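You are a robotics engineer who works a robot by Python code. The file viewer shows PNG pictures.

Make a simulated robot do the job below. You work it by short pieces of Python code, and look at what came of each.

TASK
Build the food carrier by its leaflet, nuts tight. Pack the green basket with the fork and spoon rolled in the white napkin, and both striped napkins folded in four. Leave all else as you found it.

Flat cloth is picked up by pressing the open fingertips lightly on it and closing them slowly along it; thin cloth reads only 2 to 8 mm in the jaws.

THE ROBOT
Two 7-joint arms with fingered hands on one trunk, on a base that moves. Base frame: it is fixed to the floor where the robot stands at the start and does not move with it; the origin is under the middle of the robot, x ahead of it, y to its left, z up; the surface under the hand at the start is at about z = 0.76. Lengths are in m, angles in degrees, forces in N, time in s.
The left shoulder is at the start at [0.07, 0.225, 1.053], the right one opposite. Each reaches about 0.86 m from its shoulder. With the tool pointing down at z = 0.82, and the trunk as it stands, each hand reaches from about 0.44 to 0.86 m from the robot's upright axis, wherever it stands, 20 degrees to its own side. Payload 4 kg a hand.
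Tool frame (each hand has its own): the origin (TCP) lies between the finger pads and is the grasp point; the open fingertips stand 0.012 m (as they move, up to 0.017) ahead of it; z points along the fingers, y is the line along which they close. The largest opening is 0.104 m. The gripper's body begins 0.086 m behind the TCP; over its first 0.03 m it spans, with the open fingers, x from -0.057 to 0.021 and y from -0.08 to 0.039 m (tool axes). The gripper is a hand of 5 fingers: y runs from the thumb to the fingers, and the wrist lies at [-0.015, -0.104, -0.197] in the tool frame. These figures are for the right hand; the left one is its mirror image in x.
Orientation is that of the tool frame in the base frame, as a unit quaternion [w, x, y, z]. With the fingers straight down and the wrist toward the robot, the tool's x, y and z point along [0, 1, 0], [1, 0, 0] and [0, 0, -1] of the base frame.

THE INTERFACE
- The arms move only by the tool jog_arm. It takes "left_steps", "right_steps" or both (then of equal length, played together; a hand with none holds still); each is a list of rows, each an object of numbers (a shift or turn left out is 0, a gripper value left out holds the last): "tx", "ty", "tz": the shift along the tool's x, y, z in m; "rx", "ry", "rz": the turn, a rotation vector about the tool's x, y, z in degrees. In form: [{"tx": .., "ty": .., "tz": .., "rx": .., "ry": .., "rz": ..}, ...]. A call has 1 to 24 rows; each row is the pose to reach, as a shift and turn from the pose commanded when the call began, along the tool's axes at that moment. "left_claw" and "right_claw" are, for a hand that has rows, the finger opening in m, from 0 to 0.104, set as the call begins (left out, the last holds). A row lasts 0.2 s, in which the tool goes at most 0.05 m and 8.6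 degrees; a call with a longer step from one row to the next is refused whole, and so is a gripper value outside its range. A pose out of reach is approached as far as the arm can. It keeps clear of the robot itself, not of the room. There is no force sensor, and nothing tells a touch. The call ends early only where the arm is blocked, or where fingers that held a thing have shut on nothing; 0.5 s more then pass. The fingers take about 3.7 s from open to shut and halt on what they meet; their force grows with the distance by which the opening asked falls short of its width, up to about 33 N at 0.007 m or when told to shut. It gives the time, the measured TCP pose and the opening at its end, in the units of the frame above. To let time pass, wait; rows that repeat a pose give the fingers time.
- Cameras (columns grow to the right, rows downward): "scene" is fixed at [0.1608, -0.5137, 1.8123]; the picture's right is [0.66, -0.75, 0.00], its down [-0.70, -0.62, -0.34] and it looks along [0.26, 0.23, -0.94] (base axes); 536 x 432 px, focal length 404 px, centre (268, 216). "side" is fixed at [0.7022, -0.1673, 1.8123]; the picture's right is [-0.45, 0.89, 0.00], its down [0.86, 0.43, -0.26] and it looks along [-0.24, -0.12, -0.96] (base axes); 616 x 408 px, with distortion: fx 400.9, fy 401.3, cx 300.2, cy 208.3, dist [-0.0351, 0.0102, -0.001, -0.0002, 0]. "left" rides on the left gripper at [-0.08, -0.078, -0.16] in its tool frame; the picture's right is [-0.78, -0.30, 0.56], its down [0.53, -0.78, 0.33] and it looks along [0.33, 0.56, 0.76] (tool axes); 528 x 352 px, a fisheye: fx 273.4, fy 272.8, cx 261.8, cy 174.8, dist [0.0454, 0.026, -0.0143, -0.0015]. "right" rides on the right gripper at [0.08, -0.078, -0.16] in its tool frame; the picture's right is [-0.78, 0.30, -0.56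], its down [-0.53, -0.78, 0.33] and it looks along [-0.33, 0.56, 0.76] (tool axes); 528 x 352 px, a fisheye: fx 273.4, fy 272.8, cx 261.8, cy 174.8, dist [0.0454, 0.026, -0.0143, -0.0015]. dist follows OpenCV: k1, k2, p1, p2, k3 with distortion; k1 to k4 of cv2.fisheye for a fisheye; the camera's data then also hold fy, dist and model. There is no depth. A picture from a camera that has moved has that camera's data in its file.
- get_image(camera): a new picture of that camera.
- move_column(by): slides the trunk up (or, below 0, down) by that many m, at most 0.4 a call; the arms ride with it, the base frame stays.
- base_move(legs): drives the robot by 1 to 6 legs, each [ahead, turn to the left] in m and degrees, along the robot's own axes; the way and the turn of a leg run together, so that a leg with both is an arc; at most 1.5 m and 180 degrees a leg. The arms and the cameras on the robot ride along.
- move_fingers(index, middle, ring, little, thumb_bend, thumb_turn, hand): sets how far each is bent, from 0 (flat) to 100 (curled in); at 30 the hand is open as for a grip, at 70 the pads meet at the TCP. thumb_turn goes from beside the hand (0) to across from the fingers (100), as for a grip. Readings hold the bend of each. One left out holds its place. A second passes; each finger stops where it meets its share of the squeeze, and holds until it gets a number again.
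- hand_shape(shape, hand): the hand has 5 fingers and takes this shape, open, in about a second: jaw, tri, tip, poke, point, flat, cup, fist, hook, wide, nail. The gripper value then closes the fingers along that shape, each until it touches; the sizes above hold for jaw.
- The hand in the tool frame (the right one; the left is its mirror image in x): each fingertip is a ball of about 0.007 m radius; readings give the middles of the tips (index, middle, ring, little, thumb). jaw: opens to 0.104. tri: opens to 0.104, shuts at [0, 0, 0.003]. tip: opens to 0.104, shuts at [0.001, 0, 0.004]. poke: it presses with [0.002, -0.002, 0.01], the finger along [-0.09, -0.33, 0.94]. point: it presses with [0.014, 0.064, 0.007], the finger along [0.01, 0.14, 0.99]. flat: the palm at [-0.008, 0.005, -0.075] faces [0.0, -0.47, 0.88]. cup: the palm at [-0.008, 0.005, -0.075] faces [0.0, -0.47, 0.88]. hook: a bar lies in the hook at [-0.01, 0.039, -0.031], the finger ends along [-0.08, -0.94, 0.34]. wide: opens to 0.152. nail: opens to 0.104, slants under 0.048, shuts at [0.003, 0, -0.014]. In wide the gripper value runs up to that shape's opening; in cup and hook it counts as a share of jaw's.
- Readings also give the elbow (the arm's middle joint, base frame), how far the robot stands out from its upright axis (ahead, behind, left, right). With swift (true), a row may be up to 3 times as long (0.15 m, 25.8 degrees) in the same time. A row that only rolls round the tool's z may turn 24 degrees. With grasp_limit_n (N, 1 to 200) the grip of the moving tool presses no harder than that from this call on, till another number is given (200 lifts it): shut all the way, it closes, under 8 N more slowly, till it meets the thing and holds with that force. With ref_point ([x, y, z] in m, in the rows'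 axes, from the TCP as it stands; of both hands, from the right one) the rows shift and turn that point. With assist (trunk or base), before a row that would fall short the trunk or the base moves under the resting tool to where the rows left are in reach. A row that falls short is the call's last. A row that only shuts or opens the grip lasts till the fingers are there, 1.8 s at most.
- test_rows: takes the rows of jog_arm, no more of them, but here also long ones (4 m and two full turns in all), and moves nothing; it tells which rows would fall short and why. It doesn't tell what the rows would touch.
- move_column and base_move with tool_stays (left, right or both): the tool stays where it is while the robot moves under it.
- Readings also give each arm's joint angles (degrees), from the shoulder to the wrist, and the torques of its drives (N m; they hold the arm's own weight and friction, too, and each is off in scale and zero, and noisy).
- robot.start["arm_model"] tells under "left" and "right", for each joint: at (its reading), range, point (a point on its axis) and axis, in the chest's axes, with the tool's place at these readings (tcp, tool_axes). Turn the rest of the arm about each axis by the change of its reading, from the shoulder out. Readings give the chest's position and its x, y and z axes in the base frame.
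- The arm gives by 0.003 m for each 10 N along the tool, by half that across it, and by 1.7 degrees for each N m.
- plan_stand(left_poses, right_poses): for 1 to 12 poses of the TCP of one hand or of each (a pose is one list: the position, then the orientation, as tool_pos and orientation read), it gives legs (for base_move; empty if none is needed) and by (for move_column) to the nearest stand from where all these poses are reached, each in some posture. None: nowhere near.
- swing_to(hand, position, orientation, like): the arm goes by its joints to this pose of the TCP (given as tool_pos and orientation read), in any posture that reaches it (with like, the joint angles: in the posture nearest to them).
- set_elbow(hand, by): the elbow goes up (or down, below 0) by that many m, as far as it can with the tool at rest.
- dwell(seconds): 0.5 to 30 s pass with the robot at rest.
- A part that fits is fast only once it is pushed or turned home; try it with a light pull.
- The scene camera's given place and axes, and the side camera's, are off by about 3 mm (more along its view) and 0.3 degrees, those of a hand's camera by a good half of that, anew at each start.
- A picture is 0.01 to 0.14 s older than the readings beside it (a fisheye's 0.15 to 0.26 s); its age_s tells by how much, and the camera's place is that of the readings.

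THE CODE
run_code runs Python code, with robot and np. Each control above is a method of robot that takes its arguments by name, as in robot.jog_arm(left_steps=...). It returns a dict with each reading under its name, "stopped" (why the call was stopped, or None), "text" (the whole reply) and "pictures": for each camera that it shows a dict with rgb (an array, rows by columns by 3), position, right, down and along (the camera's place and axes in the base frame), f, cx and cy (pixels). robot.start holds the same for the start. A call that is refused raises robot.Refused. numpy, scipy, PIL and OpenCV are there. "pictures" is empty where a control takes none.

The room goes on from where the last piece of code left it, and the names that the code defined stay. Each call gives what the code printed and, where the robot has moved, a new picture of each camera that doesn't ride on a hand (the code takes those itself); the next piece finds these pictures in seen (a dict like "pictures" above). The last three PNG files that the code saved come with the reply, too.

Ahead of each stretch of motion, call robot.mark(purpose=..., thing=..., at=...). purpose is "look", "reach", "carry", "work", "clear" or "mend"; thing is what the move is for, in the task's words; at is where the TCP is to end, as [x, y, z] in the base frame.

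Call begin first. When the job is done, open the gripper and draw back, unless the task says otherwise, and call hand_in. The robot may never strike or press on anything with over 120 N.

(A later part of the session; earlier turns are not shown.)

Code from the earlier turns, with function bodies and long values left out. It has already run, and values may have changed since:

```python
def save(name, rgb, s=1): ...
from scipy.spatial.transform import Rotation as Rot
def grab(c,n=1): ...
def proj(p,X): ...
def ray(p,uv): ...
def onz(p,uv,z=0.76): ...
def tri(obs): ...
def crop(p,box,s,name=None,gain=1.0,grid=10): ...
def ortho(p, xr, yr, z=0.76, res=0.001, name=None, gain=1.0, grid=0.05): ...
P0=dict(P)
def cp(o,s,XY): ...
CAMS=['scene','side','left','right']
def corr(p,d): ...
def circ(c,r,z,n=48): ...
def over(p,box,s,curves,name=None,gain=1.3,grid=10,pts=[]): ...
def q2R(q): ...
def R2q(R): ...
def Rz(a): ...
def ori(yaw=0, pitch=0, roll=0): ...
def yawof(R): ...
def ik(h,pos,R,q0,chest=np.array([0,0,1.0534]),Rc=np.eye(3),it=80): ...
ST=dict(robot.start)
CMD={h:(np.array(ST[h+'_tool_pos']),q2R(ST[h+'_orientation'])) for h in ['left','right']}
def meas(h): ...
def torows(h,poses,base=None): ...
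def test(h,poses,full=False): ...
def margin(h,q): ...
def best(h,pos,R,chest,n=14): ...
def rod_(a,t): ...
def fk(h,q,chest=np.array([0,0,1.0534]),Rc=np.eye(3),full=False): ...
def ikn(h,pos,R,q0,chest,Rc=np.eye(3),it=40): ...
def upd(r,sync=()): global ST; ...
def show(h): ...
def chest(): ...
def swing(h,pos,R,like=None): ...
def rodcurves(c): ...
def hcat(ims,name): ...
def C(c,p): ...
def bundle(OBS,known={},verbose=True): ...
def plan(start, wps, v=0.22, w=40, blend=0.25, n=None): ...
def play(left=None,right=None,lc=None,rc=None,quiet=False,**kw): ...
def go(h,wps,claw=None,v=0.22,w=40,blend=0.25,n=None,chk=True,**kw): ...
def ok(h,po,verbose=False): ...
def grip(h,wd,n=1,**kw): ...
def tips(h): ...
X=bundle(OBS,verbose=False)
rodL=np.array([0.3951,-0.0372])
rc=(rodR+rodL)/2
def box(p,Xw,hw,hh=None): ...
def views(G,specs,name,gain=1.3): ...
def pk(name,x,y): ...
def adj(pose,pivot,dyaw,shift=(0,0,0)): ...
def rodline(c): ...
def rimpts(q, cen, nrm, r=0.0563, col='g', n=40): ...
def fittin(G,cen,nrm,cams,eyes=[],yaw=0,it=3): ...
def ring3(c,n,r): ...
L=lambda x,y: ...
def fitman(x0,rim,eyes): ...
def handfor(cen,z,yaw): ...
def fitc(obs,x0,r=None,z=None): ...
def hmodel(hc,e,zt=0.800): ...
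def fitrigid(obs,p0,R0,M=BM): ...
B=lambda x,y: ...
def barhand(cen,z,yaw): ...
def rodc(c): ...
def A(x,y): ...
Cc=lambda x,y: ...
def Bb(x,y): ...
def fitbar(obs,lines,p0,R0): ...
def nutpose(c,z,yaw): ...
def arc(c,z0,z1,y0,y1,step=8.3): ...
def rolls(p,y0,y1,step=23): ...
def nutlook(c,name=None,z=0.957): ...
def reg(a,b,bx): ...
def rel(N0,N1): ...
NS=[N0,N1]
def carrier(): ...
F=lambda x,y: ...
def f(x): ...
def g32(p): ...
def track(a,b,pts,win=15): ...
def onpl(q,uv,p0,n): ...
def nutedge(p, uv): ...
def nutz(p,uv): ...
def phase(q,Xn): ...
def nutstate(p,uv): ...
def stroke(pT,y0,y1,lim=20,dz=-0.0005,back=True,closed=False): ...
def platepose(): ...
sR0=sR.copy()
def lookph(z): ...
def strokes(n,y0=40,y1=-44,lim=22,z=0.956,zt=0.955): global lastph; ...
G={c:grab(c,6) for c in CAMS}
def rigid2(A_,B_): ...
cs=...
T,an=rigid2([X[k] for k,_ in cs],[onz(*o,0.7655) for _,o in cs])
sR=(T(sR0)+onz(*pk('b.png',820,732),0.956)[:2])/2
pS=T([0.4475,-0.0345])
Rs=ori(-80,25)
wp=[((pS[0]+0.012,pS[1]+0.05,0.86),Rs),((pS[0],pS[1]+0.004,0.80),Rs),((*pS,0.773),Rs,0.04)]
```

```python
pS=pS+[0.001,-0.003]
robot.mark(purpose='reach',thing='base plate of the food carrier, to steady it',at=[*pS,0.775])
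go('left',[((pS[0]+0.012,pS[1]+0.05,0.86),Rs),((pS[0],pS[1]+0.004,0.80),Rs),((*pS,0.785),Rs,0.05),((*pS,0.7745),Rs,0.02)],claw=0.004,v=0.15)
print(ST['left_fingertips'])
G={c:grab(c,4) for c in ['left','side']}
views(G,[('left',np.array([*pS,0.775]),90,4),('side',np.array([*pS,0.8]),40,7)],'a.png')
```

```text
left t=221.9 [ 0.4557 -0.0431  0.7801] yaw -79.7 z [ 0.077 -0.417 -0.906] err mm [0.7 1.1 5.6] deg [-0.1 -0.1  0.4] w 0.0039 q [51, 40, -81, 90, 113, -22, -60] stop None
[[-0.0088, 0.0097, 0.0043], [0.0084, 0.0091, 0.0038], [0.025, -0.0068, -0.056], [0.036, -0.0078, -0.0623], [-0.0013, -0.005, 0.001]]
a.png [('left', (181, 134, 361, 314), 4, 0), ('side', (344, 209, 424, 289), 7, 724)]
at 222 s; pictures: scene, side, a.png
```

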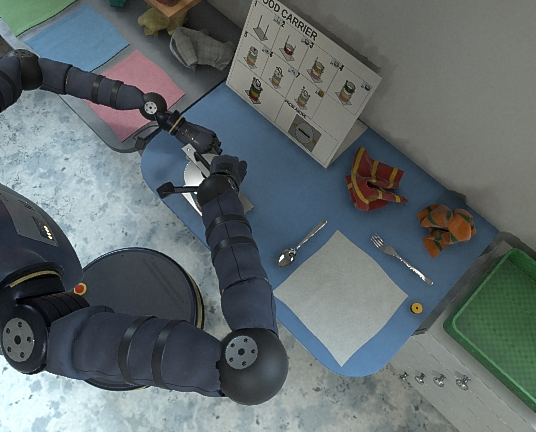

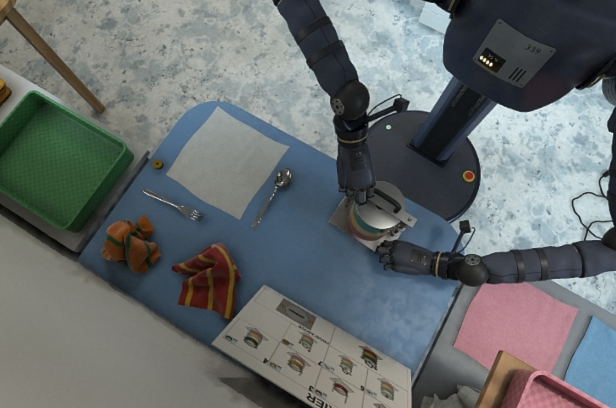

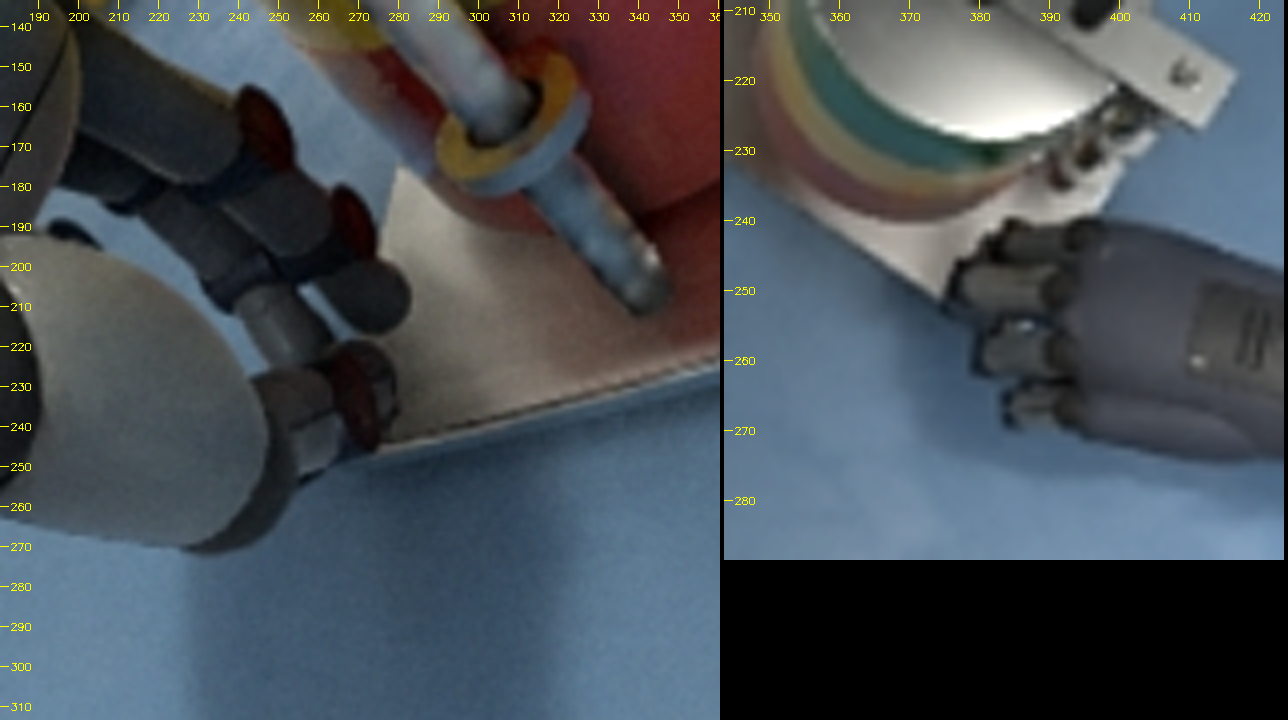

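```python
robot.mark(purpose='work',thing='first nut of the food carrier',at=[*sR,0.955])
pT=np.array([*sR,0.9553])
play(right=[(pT,ori(32))]*2,quiet=True)
Xn,ph0=lookph(0.956); sR=(sR+Xn[:2]+[-0.001,0])/2; print(sR)
S0=grab('side',3)
play(right=[CMD['right']],rc=0.0,grasp_limit_n=200)
print(np.round(np.array(ST['right_fingertips'])[[0,1,4]]*1000,1).tolist(),ST['right_joint torques'])
pics=[grab('right',3)]
for y in [12,-10]:
    y0=yawof(CMD['right'][1]); play(right=rolls(pT,y0,y,7.5)+[(pT,ori(y))])
    print(np.round(np.array(ST['right_fingertips'])[[0,1,4]]*1000,1).tolist(),ST['right_joint torques'])
    pics.append(grab('right',3)); print(reg(S0,grab('side',3),(322,212,342,232)))
hcat([crop(p,(210,180,295,265),5.5,gain=2,grid=0) for p in pics],'b.png')
```

```text
hole px [255.65 223.71] -> at axis [ 0.3832 -0.1831  0.9569]
   centre [ 0.3838 -0.1833  0.956 ] phase 2.4 amp 0.13
[ 0.3829 -0.1834]
right t=225.0 [ 0.3824 -0.1847  0.9554] yaw 31.8 z [-0.    -0.004 -1.   ] err mm [-0.7 -1.2  0.1] deg [-0.3  0.  -0.2] w 0.0153 q [115, 51, -123, 126, 68, -41, 46] stop None
[[10.3, 16.0, 3.3], [-15.0, 10.4, 2.0], [-1.7, -15.6, 1.9]] [13.29, -3.31, 7.16, -1.18, -0.47, 1.4, 0.12]
right t=226.4 [ 0.3829 -0.1858  0.9553] yaw 12.1 z [ 0.006 -0.005 -1.   ] err mm [-0.2 -2.3  0. ] deg [-0.3 -0.4  0.1] w 0.0146 q [112, 48, -118, 130, 56, -56, 75] stop None
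[[8.7, 17.0, 4.2], [-8.3, 11.5, 2.3], [-5.1, -13.9, 2.4]] [13.63, -3.02, 7.41, -0.22, -0.57, 1.16, 0.2]
[ 0.5238 -0.7937]
right t=227.7 [ 0.3832 -0.1879  0.9587] yaw -10.4 z [ 0.007 -0.005 -1.   ] err mm [ 0.1 -4.4  3.4] deg [-0.3 -0.4 -0.4] w 0.0083 q [110, 41, -116, 130, 55, -74, 100] stop None
[[7.1, 7.3, 1.6], [-6.7, 2.1, -0.7], [2.2, -1.1, -1.5]] [11.34, -4.31, 6.4, 0.65, -0.06, 2.07, 0.26]
[ 2.0267 -1.2037]
at 228 s; pictures: scene, side, b.png
```

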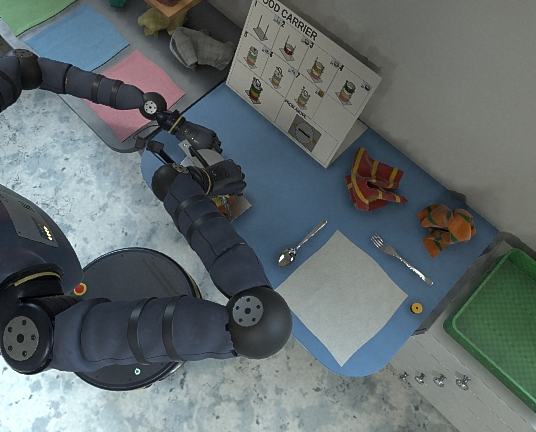

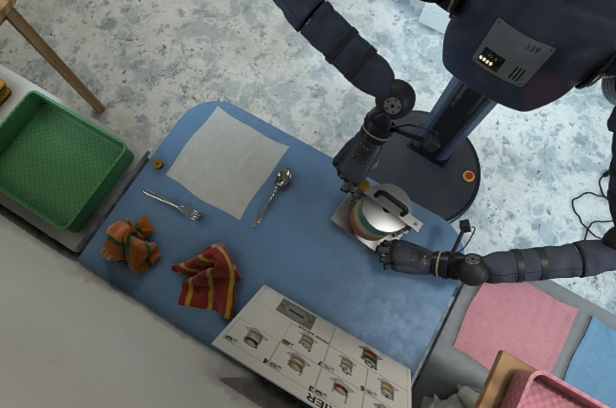

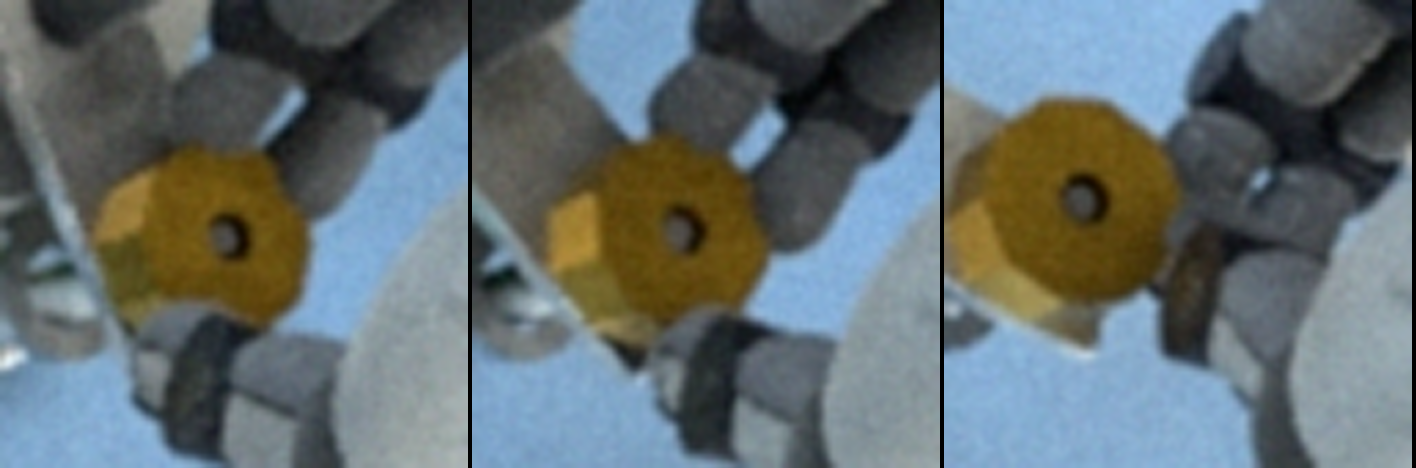

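```python
robot.mark(purpose='clear',thing='first nut of the food carrier',at=[0.385,-0.2,1.0])
go('right',[((sR[0],sR[1]-0.004,0.965),ori(-10),0.05),((sR[0],sR[1]-0.012,0.995),ori(-10),0.1)],claw=0.04,n=4)
G={c:grab(c,4) for c in ['right','left']}
views(G,[('right',np.array([*sR,0.95]),50,6),('left',np.array([*pS,0.775]),90,3)],'a.png',gain=1.6)
n2=X['nut2'][:2]; Rn=ori(-30)
robot.mark(purpose='reach',thing='second nut of the food carrier',at=[*n2,0.773])
wp=[((0.42,-0.35,0.98),ori(-15)),((n2[0]-0.01,n2[1]+0.03,0.87),Rn),((*n2,0.805),Rn,0.12)]
if ok('right',plan(CMD['right'],wp+[((*n2,0.77),Rn)]),True): go('right',wp,claw=0.046,v=0.24)
G={c:grab(c,6) for c in ['right','side','scene']}
cur=[circ(n2,0.013,0.773),circ(n2,0.013,0.761),circ(n2,0.003,0.773)]
views(G,[('right',np.array([*n2,0.773]),60,6,cur,[t-[0,0,0.032] for t in tips('right')]),('side',np.array([*rc,0.88]),45,6),('scene',np.array([*rc,0.88]),45,6)],'b.png')
```

```text
right t=229.0 [ 0.383  -0.1953  0.9954] yaw -10.1 z [ 0.001 -0.004 -1.   ] err mm [0.1 0.1 0.4] deg [-0.2 -0.1 -0.1] w 0.0411 q [116, 44, -114, 131, 62, -74, 95] stop None
a.png [('right', (163, 179, 263, 279), 6, 0), ('left', (184, 136, 364, 316), 3, 604)]
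right hand would fall short: row 17 (row 17: the arm is stretched; short by 0.015 m and 0.0 degrees; the last pose is in reach with the trunk moved by -0.05 m; with assist the robot looks for a place from which the rows are in reach)
b.png [('right', (321, 192, 441, 312), 6, 0), ('side', (332, 163, 422, 253), 6, 724), ('scene', (164, 135, 254, 225), 6, 1268)]
at 229 s; pictures: scene, side, a.png, b.png
```

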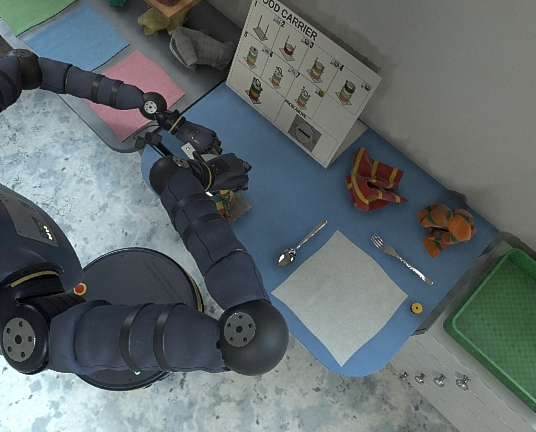

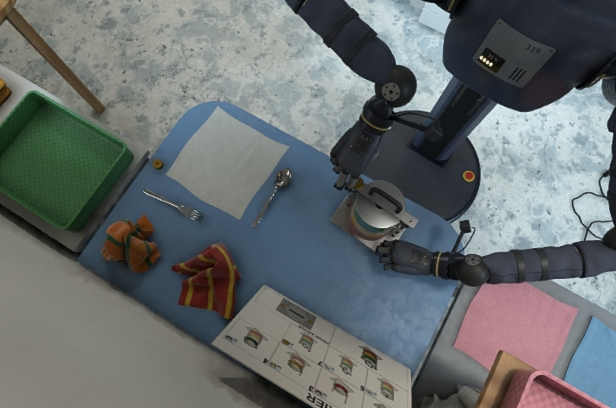

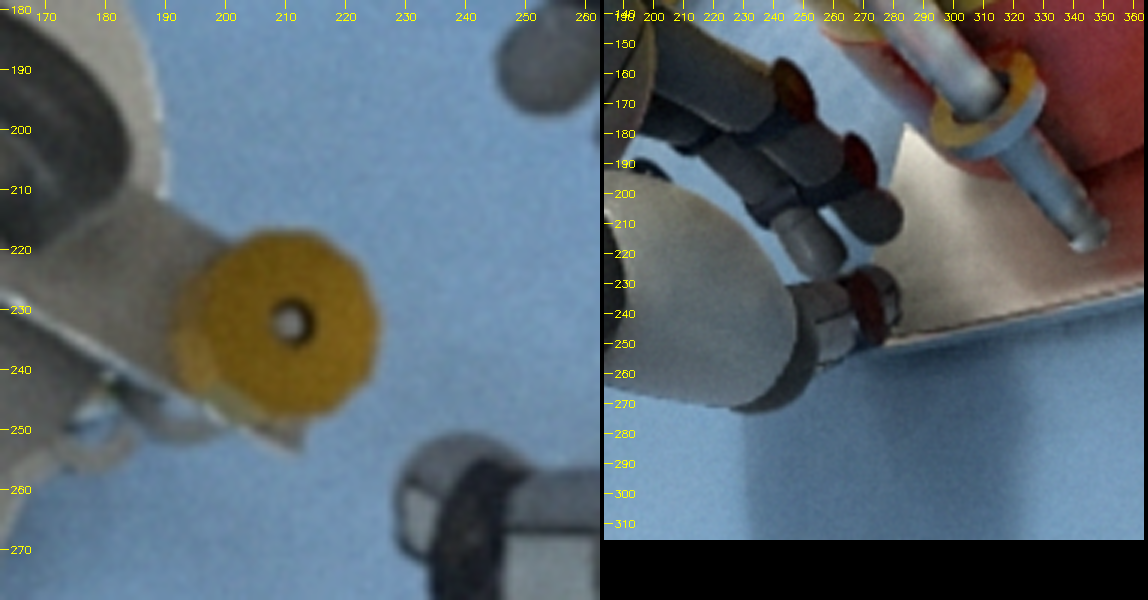

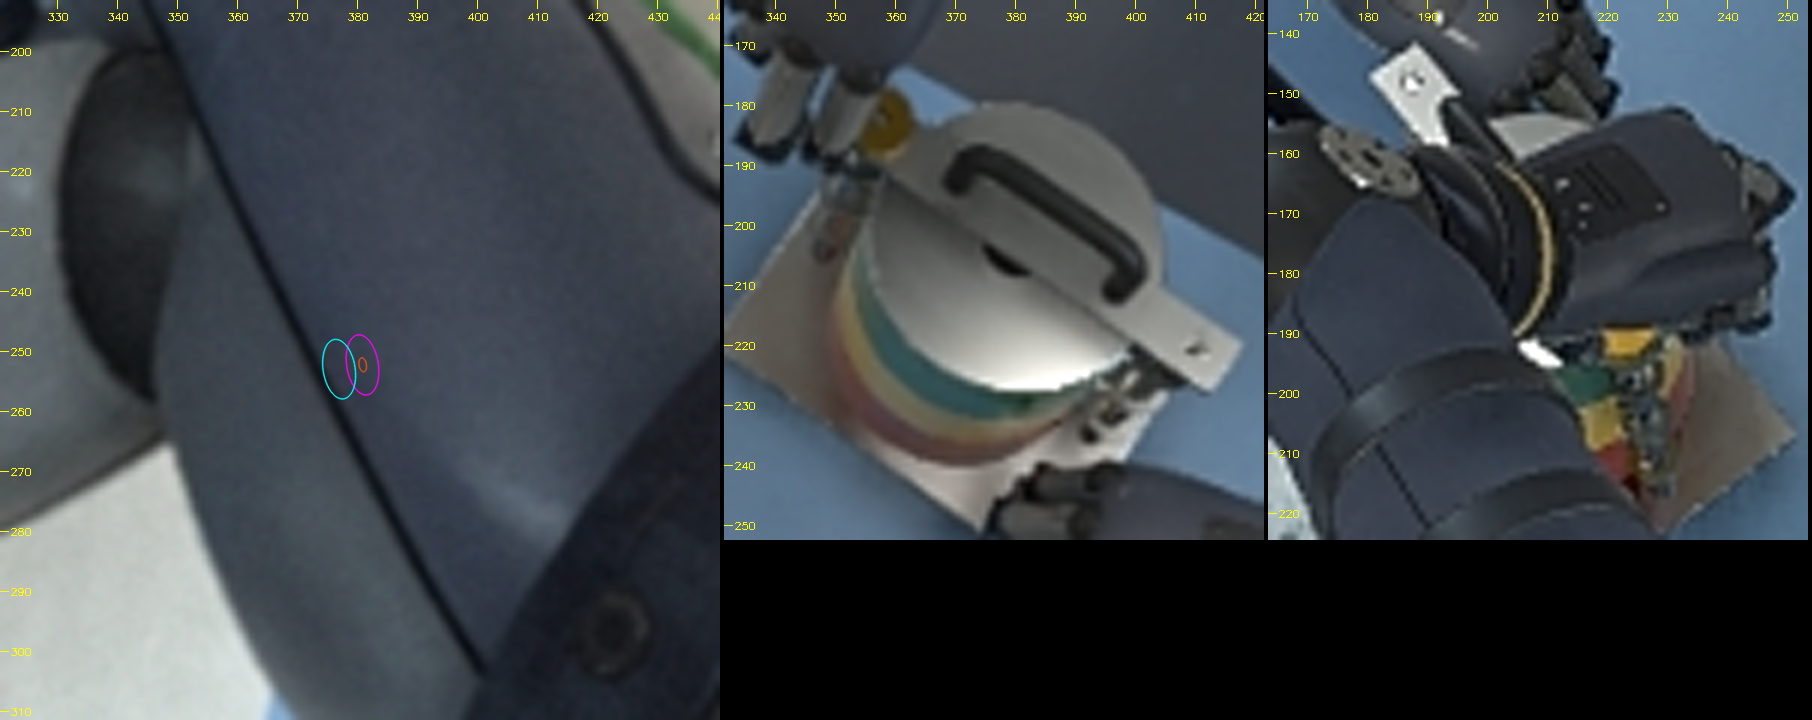

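```python
ch,Rc=chest()
for dz in [0,-0.04,-0.06]:
    out=[]
    for pos,yaw in [((*n2,0.772),-40),((0.402,-0.04,0.99),30),((0.402,-0.04,0.955),30),((0.402,-0.04,0.955),0),((0.402,-0.04,0.955),-48)]:
        q,e=ikn('right',pos,ori(yaw),np.array(ST['right_joint angles']),ch+[0,0,dz],Rc); out.append((int(margin('right',q)),round(e,4)))
    print(dz,out)
ok('right',[nutpose((0.402,-0.04),0.99,30),nutpose((0.402,-0.04),0.955,30),nutpose((0.402,-0.04),0.955,0),nutpose((0.402,-0.04),0.955,-25),nutpose((0.402,-0.04),0.955,-48)],True)
```

```text
0 [(7, np.float64(0.0015)), (25, np.float64(0.0)), (26, np.float64(0.0)), (26, np.float64(0.0)), (19, np.float64(0.0))]
-0.04 [(25, np.float64(0.0)), (26, np.float64(0.0)), (26, np.float64(0.0)), (26, np.float64(0.0)), (20, np.float64(0.0))]
-0.06 [(30, np.float64(0.0)), (27, np.float64(0.0)), (26, np.float64(0.0)), (26, np.float64(0.0)), (20, np.float64(0.0))]
every row is in reach
at 229 s; pictures: scene, side
```

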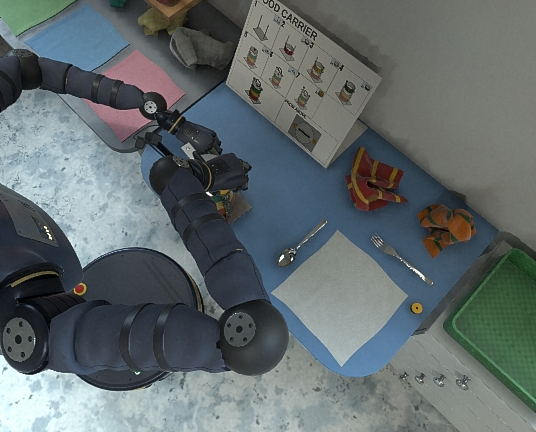

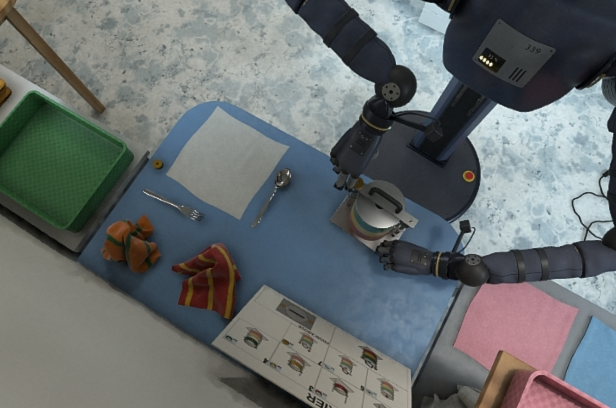

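```python
Rn=ori(-38)
pr=plan(CMD['right'],[((0.42,-0.35,0.98),ori(-18)),((n2[0]-0.01,n2[1]+0.02,0.89),Rn),((*n2,0.86),Rn,0.12)],v=0.24)
pl=plan(CMD['left'],[((*pS,0.785),Rs)],v=0.02)
if ok('right',pr):
    play(left=pl,right=pr,rc=0.046)
    r=upd(robot.move_column(by=-0.05,tool_stays='left'),['right']); show('left'); show('right')
G={c:grab(c,6) for c in ['right','side','scene','left']}
cur=[circ(n2,0.013,0.773),circ(n2,0.013,0.761),circ(n2,0.003,0.773)]
views(G,[('right',np.array([*n2,0.773]),60,6,cur),('side',np.array([*rc,0.88]),45,6),('scene',np.array([*rc,0.88]),45,6)],'b.png'); GC=G
```

```text
left t=233.0 [ 0.4552 -0.0431  0.7849] yaw -79.6 z [ 0.073 -0.413 -0.908] err mm [ 0.2  1.1 -0.1] deg [0.2 0.2 0.3] w 0.0034 q [52, 40, -81, 91, 112, -22, -58] stop None
right t=233.0 [ 0.5086 -0.7031  0.8608] yaw -38.0 z [-0.001  0.002 -1.   ] err mm [-1.  -0.5  0.8] deg [ 0.1  0.1 -0. ] w 0.045 q [85, 52, -112, 37, 97, -37, 20] stop None
left t=234.4 [ 0.4556 -0.0431  0.7854] yaw -79.7 z [ 0.075 -0.413 -0.908] err mm [0.6 1.1 0.4] deg [0.2 0.1 0.3] w 0.0034 q [60, 43, -86, 97, 108, -21, -48] stop None
right t=234.4 [ 0.5086 -0.7036  0.8114] yaw -38.0 z [-0.001  0.002 -1.   ] err mm [0. 0. 0.] deg [0. 0. 0.] w 0.045 q [85, 52, -112, 37, 98, -37, 20] stop None
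b.png [('right', (168, 170, 288, 290), 6, 0), ('side', (332, 163, 422, 253), 6, 724), ('scene', (164, 135, 254, 225), 6, 1268)]
at 234 s; pictures: scene, side, b.png
```

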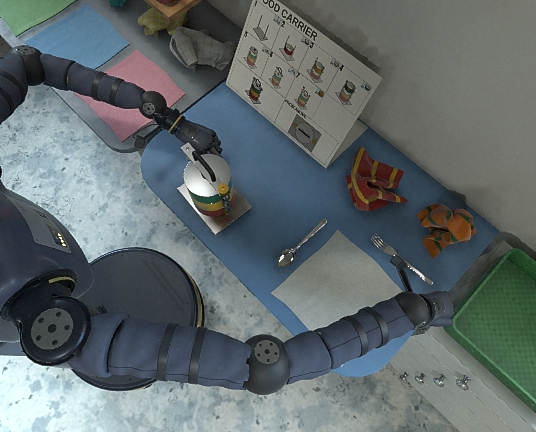

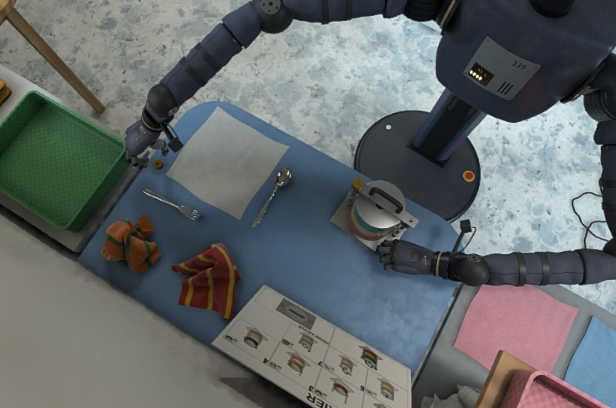

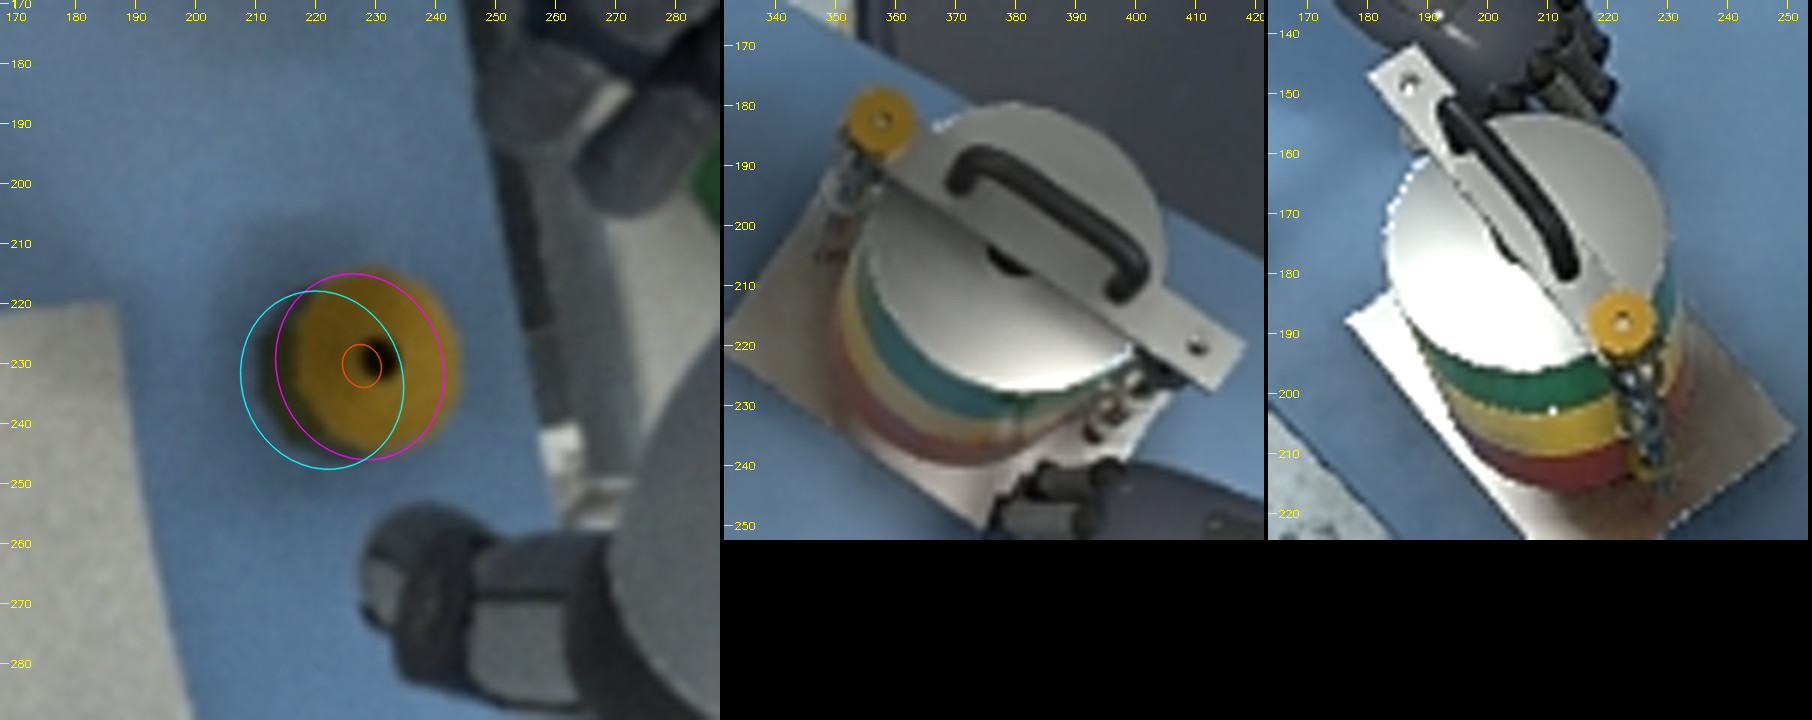

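```python
nR=tri([pk('b.png',882,121),pk('b.png',1622,321)]); hL=tri([pk('b.png',1198,347),pk('b.png',1410,85)]); print(nR,hL)
n2=onz(*pk('b.png',378,358),0.7745)[:2]; print(n2)
go('right',[((*n2,0.7735),Rn)],v=0.05,claw=0.038)
grip('right',0.0,2,grasp_limit_n=12)
print(ST['right_fingertips'])
sL=hL[0][:2].copy(); cyaw=np.degrees(np.arctan2(*(hL[0]-nR[0])[1::-1])); print(cyaw)
robot.mark(purpose='carry',thing='second nut of the food carrier',at=[*sL,0.957])
go('right',[((n2[0]-0.003,n2[1]+0.003,0.81),Rn)],v=0.08)
print(ST['right_fingertips'])
G={c:grab(c,4) for c in ['right']}
pm,Rm=meas('right')
views(G,[('right',pm,45,6,[circ(pm,0.013,pm[2]),circ(pm,0.013,pm[2]-0.012),circ(pm,0.003,pm[2])])],'a.png')
```

```text
(array([ 0.38  , -0.1769,  0.9519]), [0.09, 0.09]) (array([ 0.4029, -0.0336,  0.9379]), [0.0, 0.0])
[ 0.5101 -0.7045]
right t=235.9 [ 0.5095 -0.7045  0.7728] yaw -38.0 z [-0.001  0.002 -1.   ] err mm [-0.6  0.  -0.7] deg [ 0.1  0.1 -0. ] w 0.0385 q [78, 48, -108, 29, 101, -34, 14] stop None
right t=237.8 [ 0.5096 -0.7045  0.7726] yaw -38.0 z [-0.001  0.002 -1.   ] err mm [-0.5  0.  -0.9] deg [ 0.1  0.1 -0. ] w 0.0205 q [78, 48, -108, 29, 101, -34, 15] stop None
[[0.0091, 0.015, 0.0033], [-0.0089, 0.0167, 0.0031], [-0.0248, -0.0075, -0.0615], [-0.0362, -0.0078, -0.0673], [-0.0003, -0.0177, 0.0024]]
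80.91862190357838
right t=238.9 [ 0.5075 -0.7013  0.8094] yaw -38.0 z [-0.001  0.002 -1.   ] err mm [ 0.4  0.2 -0.6] deg [ 0.1  0.1 -0. ] w 0.02 q [85, 53, -111, 38, 95, -37, 21] stop None
[[0.0091, 0.015, 0.0033], [-0.0089, 0.0167, 0.0031], [-0.0247, -0.0042, -0.0661], [-0.0364, -0.0057, -0.0711], [-0.0003, -0.0177, 0.0024]]
a.png [('right', (209, 178, 299, 268), 6, 0)]
at 239 s; pictures: scene, side, a.png
```

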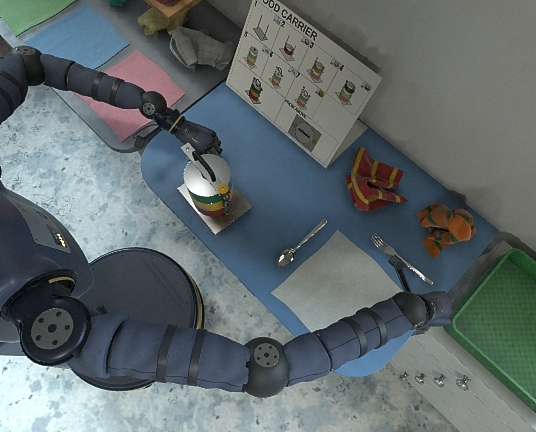

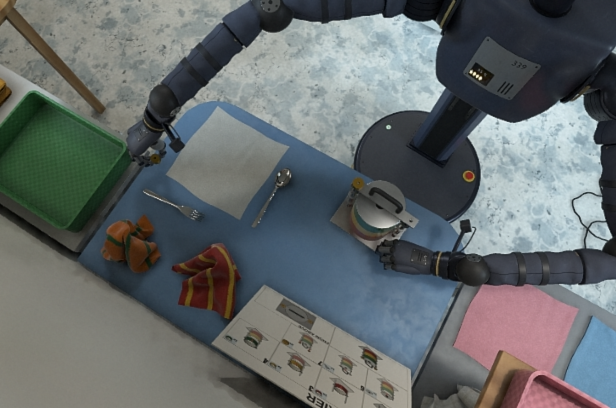

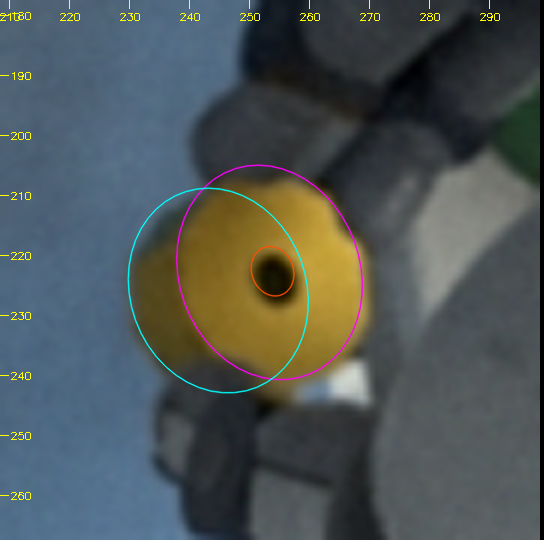

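```python
noff=np.array([-0.0011,-0.0002,0])
pr=plan(CMD['right'],[((0.47,-0.52,0.93),ori(-20)),((0.42,-0.25,1.03),ori(10)),((sL[0],sL[1]-0.02,1.03),ori(33)),nutpose(sL,1.015,36),(*nutpose(sL,0.992,36),0.1)],v=0.24)
if ok('right',pr):
    pl=[CMD['left']]*(len(pr)-3)+[(np.array([*pS,z]),Rs) for z in (0.781,0.778,0.7765)]
    play(left=pl,right=pr)
G={c:grab(c,6) for c in CAMS}
pm,Rm=meas('right'); nc=pm+Rm@noff
cur=[circ(sL,0.0028,0.952),circ(sL,0.004,0.94),circ(nc,0.003,nc[2]),circ(sL,0.0045,0.909)]
views(G,[('right',np.array([*sL,0.964]),45,9,cur),('left',np.array([*sL,0.8]),80,4,[circ(sL,0.0045,0.766),circ(sL,0.0045,0.809)])],'a.png')
```

```text
left t=243.0 [ 0.4561 -0.0424  0.7812] yaw -79.7 z [ 0.077 -0.417 -0.906] err mm [1.1 1.8 4.7] deg [-0.1 -0.1  0.4] w 0.0034 q [60, 43, -85, 97, 109, -21, -49] stop None
right t=243.0 [ 0.4032 -0.0308  0.9896] yaw 35.7 z [ 0.001 -0.007 -1.   ] err mm [ 0.8  1.8 -2.4] deg [-0.4 -0.  -0.3] w 0.02 q [114, 26, -104, 115, 79, -53, 53] stop None
a.png [('right', (194, 189, 284, 279), 9, 0), ('left', (237, 103, 397, 263), 4, 814)]
at 243 s; pictures: scene, side, a.png
```

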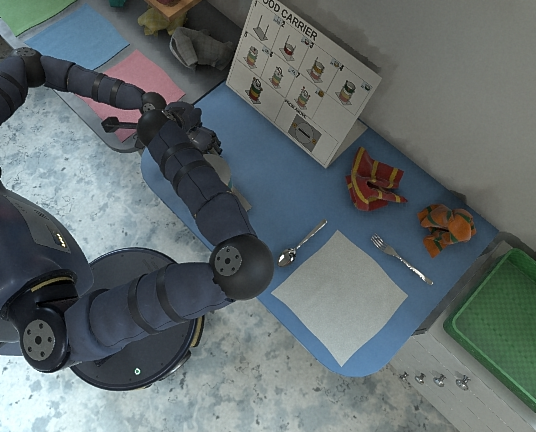

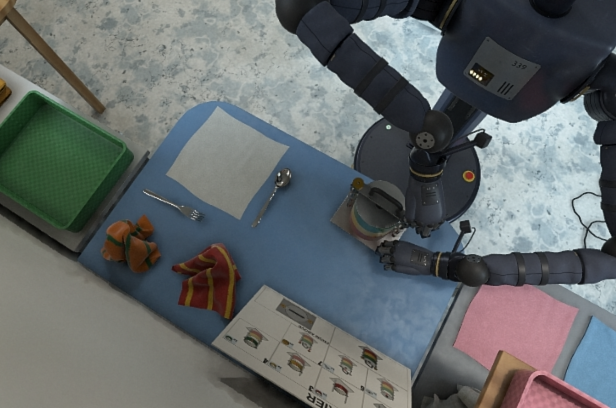

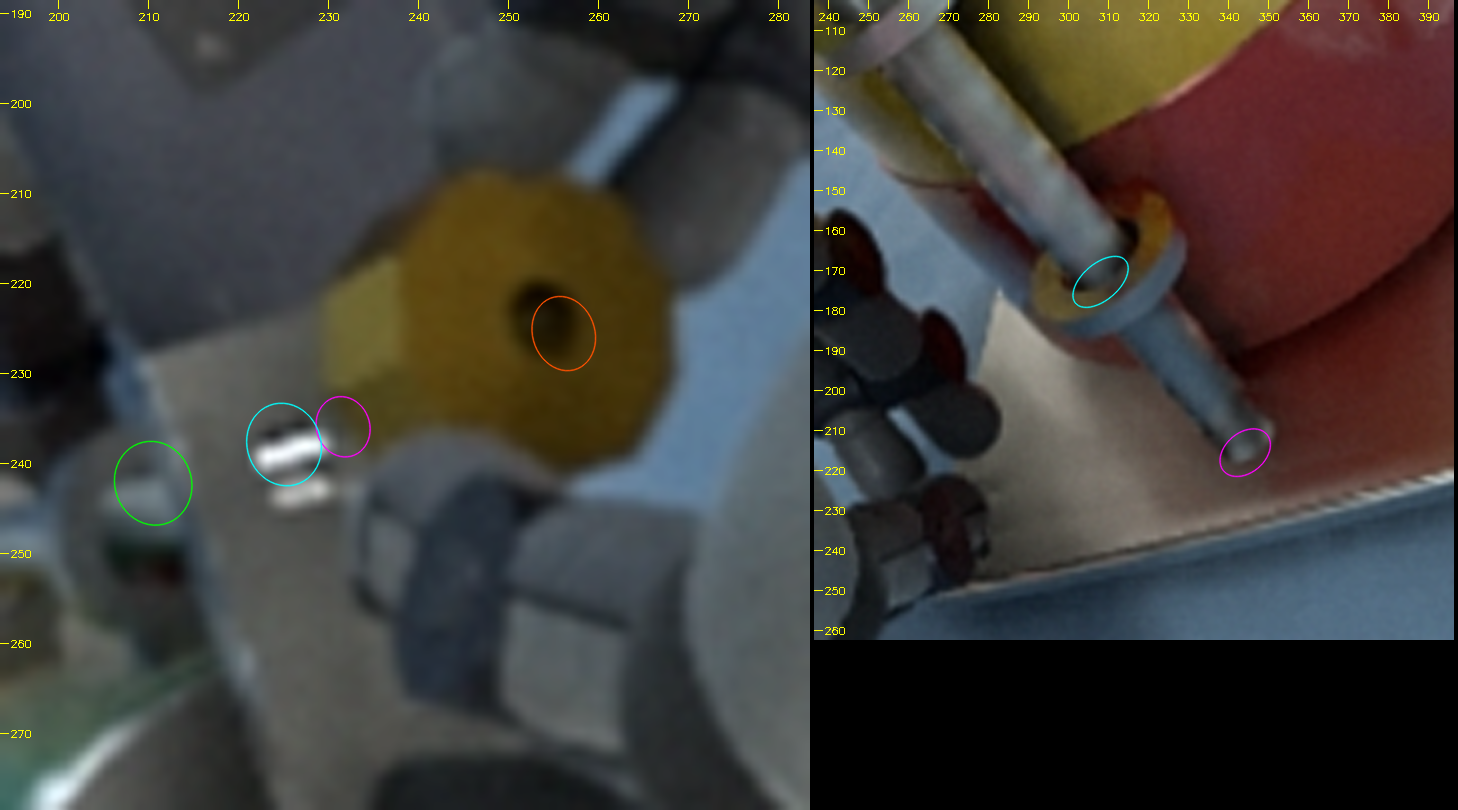

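```python
p=G['right']; Rcam=np.stack([p['right'],p['down'],p['along']],1)
s0=robot.start; P0R=P0['right']; Rc0=np.stack([P0R['right'],P0R['down'],P0R['along']],1)
CAMT={}
for h in ['left','right']:
    R0_=q2R(robot.start[h+'_orientation']); p0_=np.array(robot.start[h+'_tool_pos']); q_=P0[h]
    CAMT[h]=(R0_.T@(q_['position']-p0_),R0_.T@np.stack([q_['right'],q_['down'],q_['along']],1))
def toolfrom(h,p):
    R=Rot.from_matrix(np.stack([p['right'],p['down'],p['along']],1)@CAMT[h][1].T).as_matrix(); return p['position']-R@CAMT[h][0],R
pt,Rt=toolfrom('right',p); print(pt,yawof(Rt),Rt[:,2],CMD['right'][0])
st=onz(*pk('a.png',286,465),0.940); nh=onz(*pk('a.png',542,318),pt[2]); print(st,nh,(st-nh)*1000, Rt.T@(nh-pt))
```

```text
[ 0.4034 -0.03    0.9897] 35.60598759554877 [-0.0001 -0.0055 -1.    ] [ 0.4024 -0.0326  0.992 ]
[ 0.402  -0.0355  0.94  ] [ 0.4025 -0.0299  0.9897] [ -0.4498  -5.5783 -49.6555] [ 0.0007 -0.0007 -0.    ]
at 243 s; pictures: none, as the robot has not moved
```

```python
sL=np.array([0.4021,-0.0352]); noff=np.array([-0.0002,-0.0005,0])
robot.mark(purpose='work',thing='second nut of the food carrier',at=[*sL,0.953])
go('right',[nutpose(sL,0.970,36)],v=0.04)
G={c:grab(c,4) for c in ['right']}
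pt,Rt=toolfrom('right',G['right']); print(pt,CMD['right'][0],ST['chest position'],ST['chest axes'])
cur=[circ(sL,0.004,0.94),circ(pt+Rt@noff,0.003,pt[2]),circ(sL,0.0045,0.909),np.array([[*(sL+Rz(cyaw)[:2,:2]@[a,b]),0.94] for a,b in [(-0.05,0.012),(0.013,0.012),(0.013,-0.012),(-0.05,-0.012)]])]
views(G,[('right',np.array([*sL,0.955]),45,8,cur)],'a.png',gain=1.6)
```

```text
right t=244.6 [ 0.4028 -0.0335  0.9669] yaw 35.7 z [-0.    -0.004 -1.   ] err mm [ 0.4  1.2 -3.1] deg [-0.3  0.  -0.3] w 0.02 q [112, 26, -106, 116, 75, -52, 55] stop None
[ 0.403  -0.0328  0.967 ] [ 0.4024 -0.0347  0.97  ] [-0.0603, 0.0039, 1.1214] [[0.9902, -0.1398, 0.0004], [0.1398, 0.9902, 0.0001], [-0.0004, 0.0, 1.0]]
a.png [('right', (202, 185, 292, 275), 8, 0)]
at 245 s; pictures: scene, side, a.png
```

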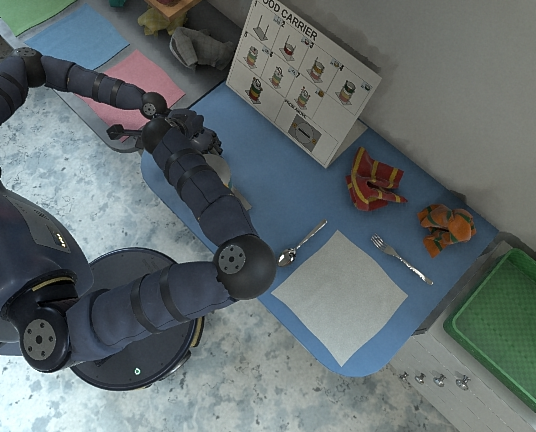

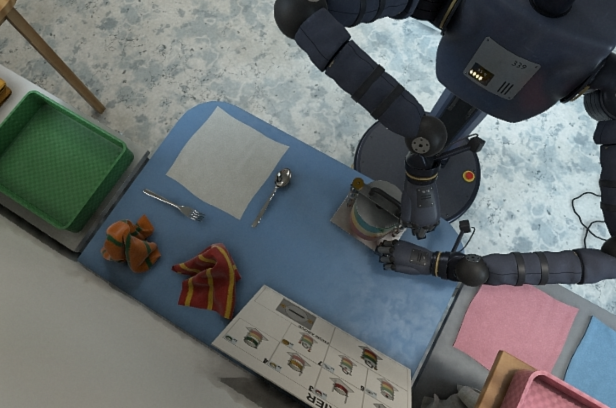

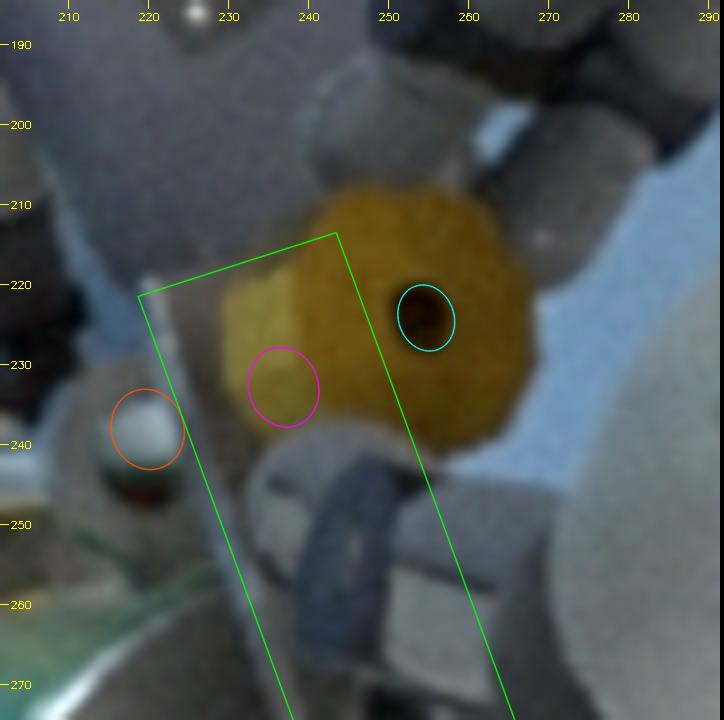

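```python
pm,Rm=meas('right'); CMD['right']=((pm+pt)/2,Rot.from_matrix([Rm,Rt]).mean().as_matrix())
sL=np.array([0.4023,-0.0353])
go('right',[(*nutpose(sL,0.9665,36),0.01),(*nutpose(sL,0.9555,36),0.015)])
G={c:grab(c,4) for c in ['right']}
pt,Rt=toolfrom('right',G['right']); print(pt,ST['right_joint torques'],ST['right_fingertips'])
cur=[circ(sL,0.004,0.94),circ(pt+Rt@noff,0.003,pt[2]),circ(sL,0.0045,0.909)]
views(G,[('right',np.array([*sL,0.955]),45,6,cur)],'a.png',gain=1.6)
```

```text
right t=246.2 [ 0.4024 -0.0361  0.9576] yaw 36.3 z [-0.004  0.002 -1.   ] err mm [-0.2 -1.3  2.1] deg [0.1 0.2 0.3] w 0.0203 q [111, 27, -106, 116, 74, -51, 55] stop None
[ 0.4025 -0.0354  0.9577] [13.88, -0.64, 5.89, -1.8, -0.37, 0.61, 0.14] [[0.0087, 0.0148, 0.0037], [-0.0088, 0.0148, 0.0029], [-0.0247, -0.0042, -0.0661], [-0.0364, -0.0057, -0.0711], [0.0002, -0.0185, 0.0024]]
a.png [('right', (207, 179, 297, 269), 6, 0)]
at 246 s; pictures: scene, side, a.png
```

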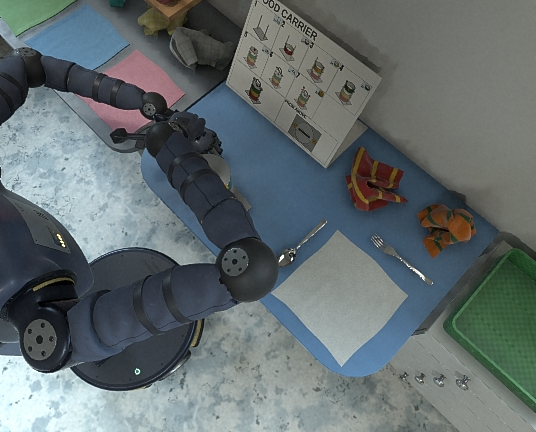

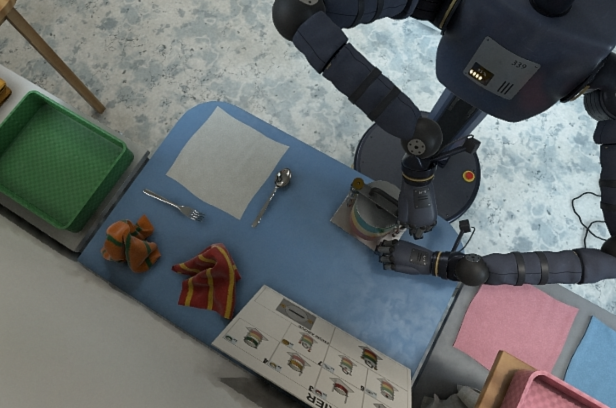

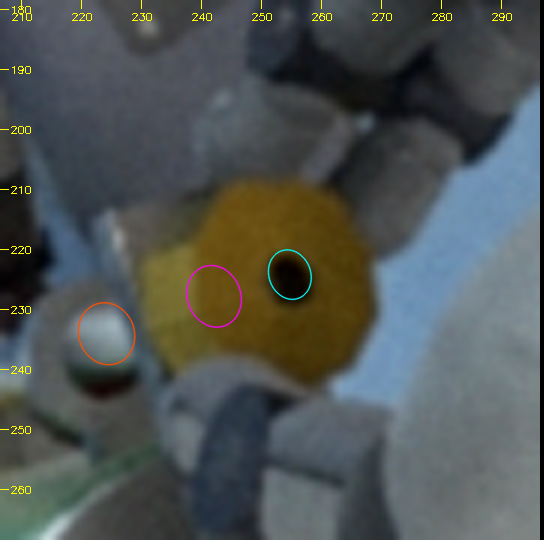

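```python
pT=np.array([0.4027,-0.0353,0.9555])
po=[(pT,ori(29))]+rolls(pT,29,-46,12)
if ok('right',po,True):
    play(right=po); print(ST['right_joint torques'])
    Gm=grab('right',3)
    pT[2]=0.9568
    play(right=[CMD['right'],(pT,ori(-39))]+rolls(pT,-39,36),rc=0.033)
    sR=sL.copy(); Xn,lastph=lookph(0.959)
    stroke(pT,36,-46,18,dz=-0.001); Xn,ph=lookph(0.959); print((ph-lastph+82+18)%36-18); lastph=ph
    hcat([crop(Gm,(170,140,330,300),3.5,gain=1.5,grid=0),crop(NS[-1][0],(170,140,330,300),3.5,gain=1.5,grid=0)],'a.png')
```

```text
every row is in reach
right t=248.2 [ 0.402  -0.0366  0.9575] yaw -45.8 z [-0.001 -0.003 -1.   ] err mm [-0.7 -1.3  2. ] deg [-0.1  0.1  0.2] w 0.0187 q [113, 2, -105, 103, 83, -98, 135] stop None
[14.45, 0.54, 6.03, -2.43, -0.73, 0.07, 0.14]
right t=251.4 [ 0.403  -0.0358  0.9568] yaw 36.0 z [ 0.004  0.003 -1.   ] err mm [ 0.3 -0.5  0. ] deg [ 0.2 -0.2 -0. ] w 0.0343 q [110, 27, -106, 117, 73, -51, 56] stop None
hole px [254.56 226.12] -> at axis [ 0.4021 -0.0367  0.9564]
   centre [ 0.4003 -0.0364  0.959 ] phase 17.9 amp 0.11
right t=254.1 [ 0.4018 -0.0374  0.9561] yaw -45.7 z [ 0.006  0.    -1.   ] err mm [-0.9 -2.1  0.3] deg [ 0.  -0.4  0.3] w 0.0169 q [113, 3, -106, 104, 83, -98, 135] stop None
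   tips [[8.8, 13.5, 3.8], [-8.7, 12.5, 3.8], [-1.6, -18.4, 3.7]] tq [14.57, 0.8, 6.17, -2.83, -1.0, -0.05, 0.22]
hole px [252.71 224.7 ] -> at axis [ 0.4023 -0.0351  0.9549]
   centre [ 0.3996 -0.0347  0.959 ] phase 14.7 amp 0.13
6.868254755825191
at 257 s; pictures: scene, side, a.png
```

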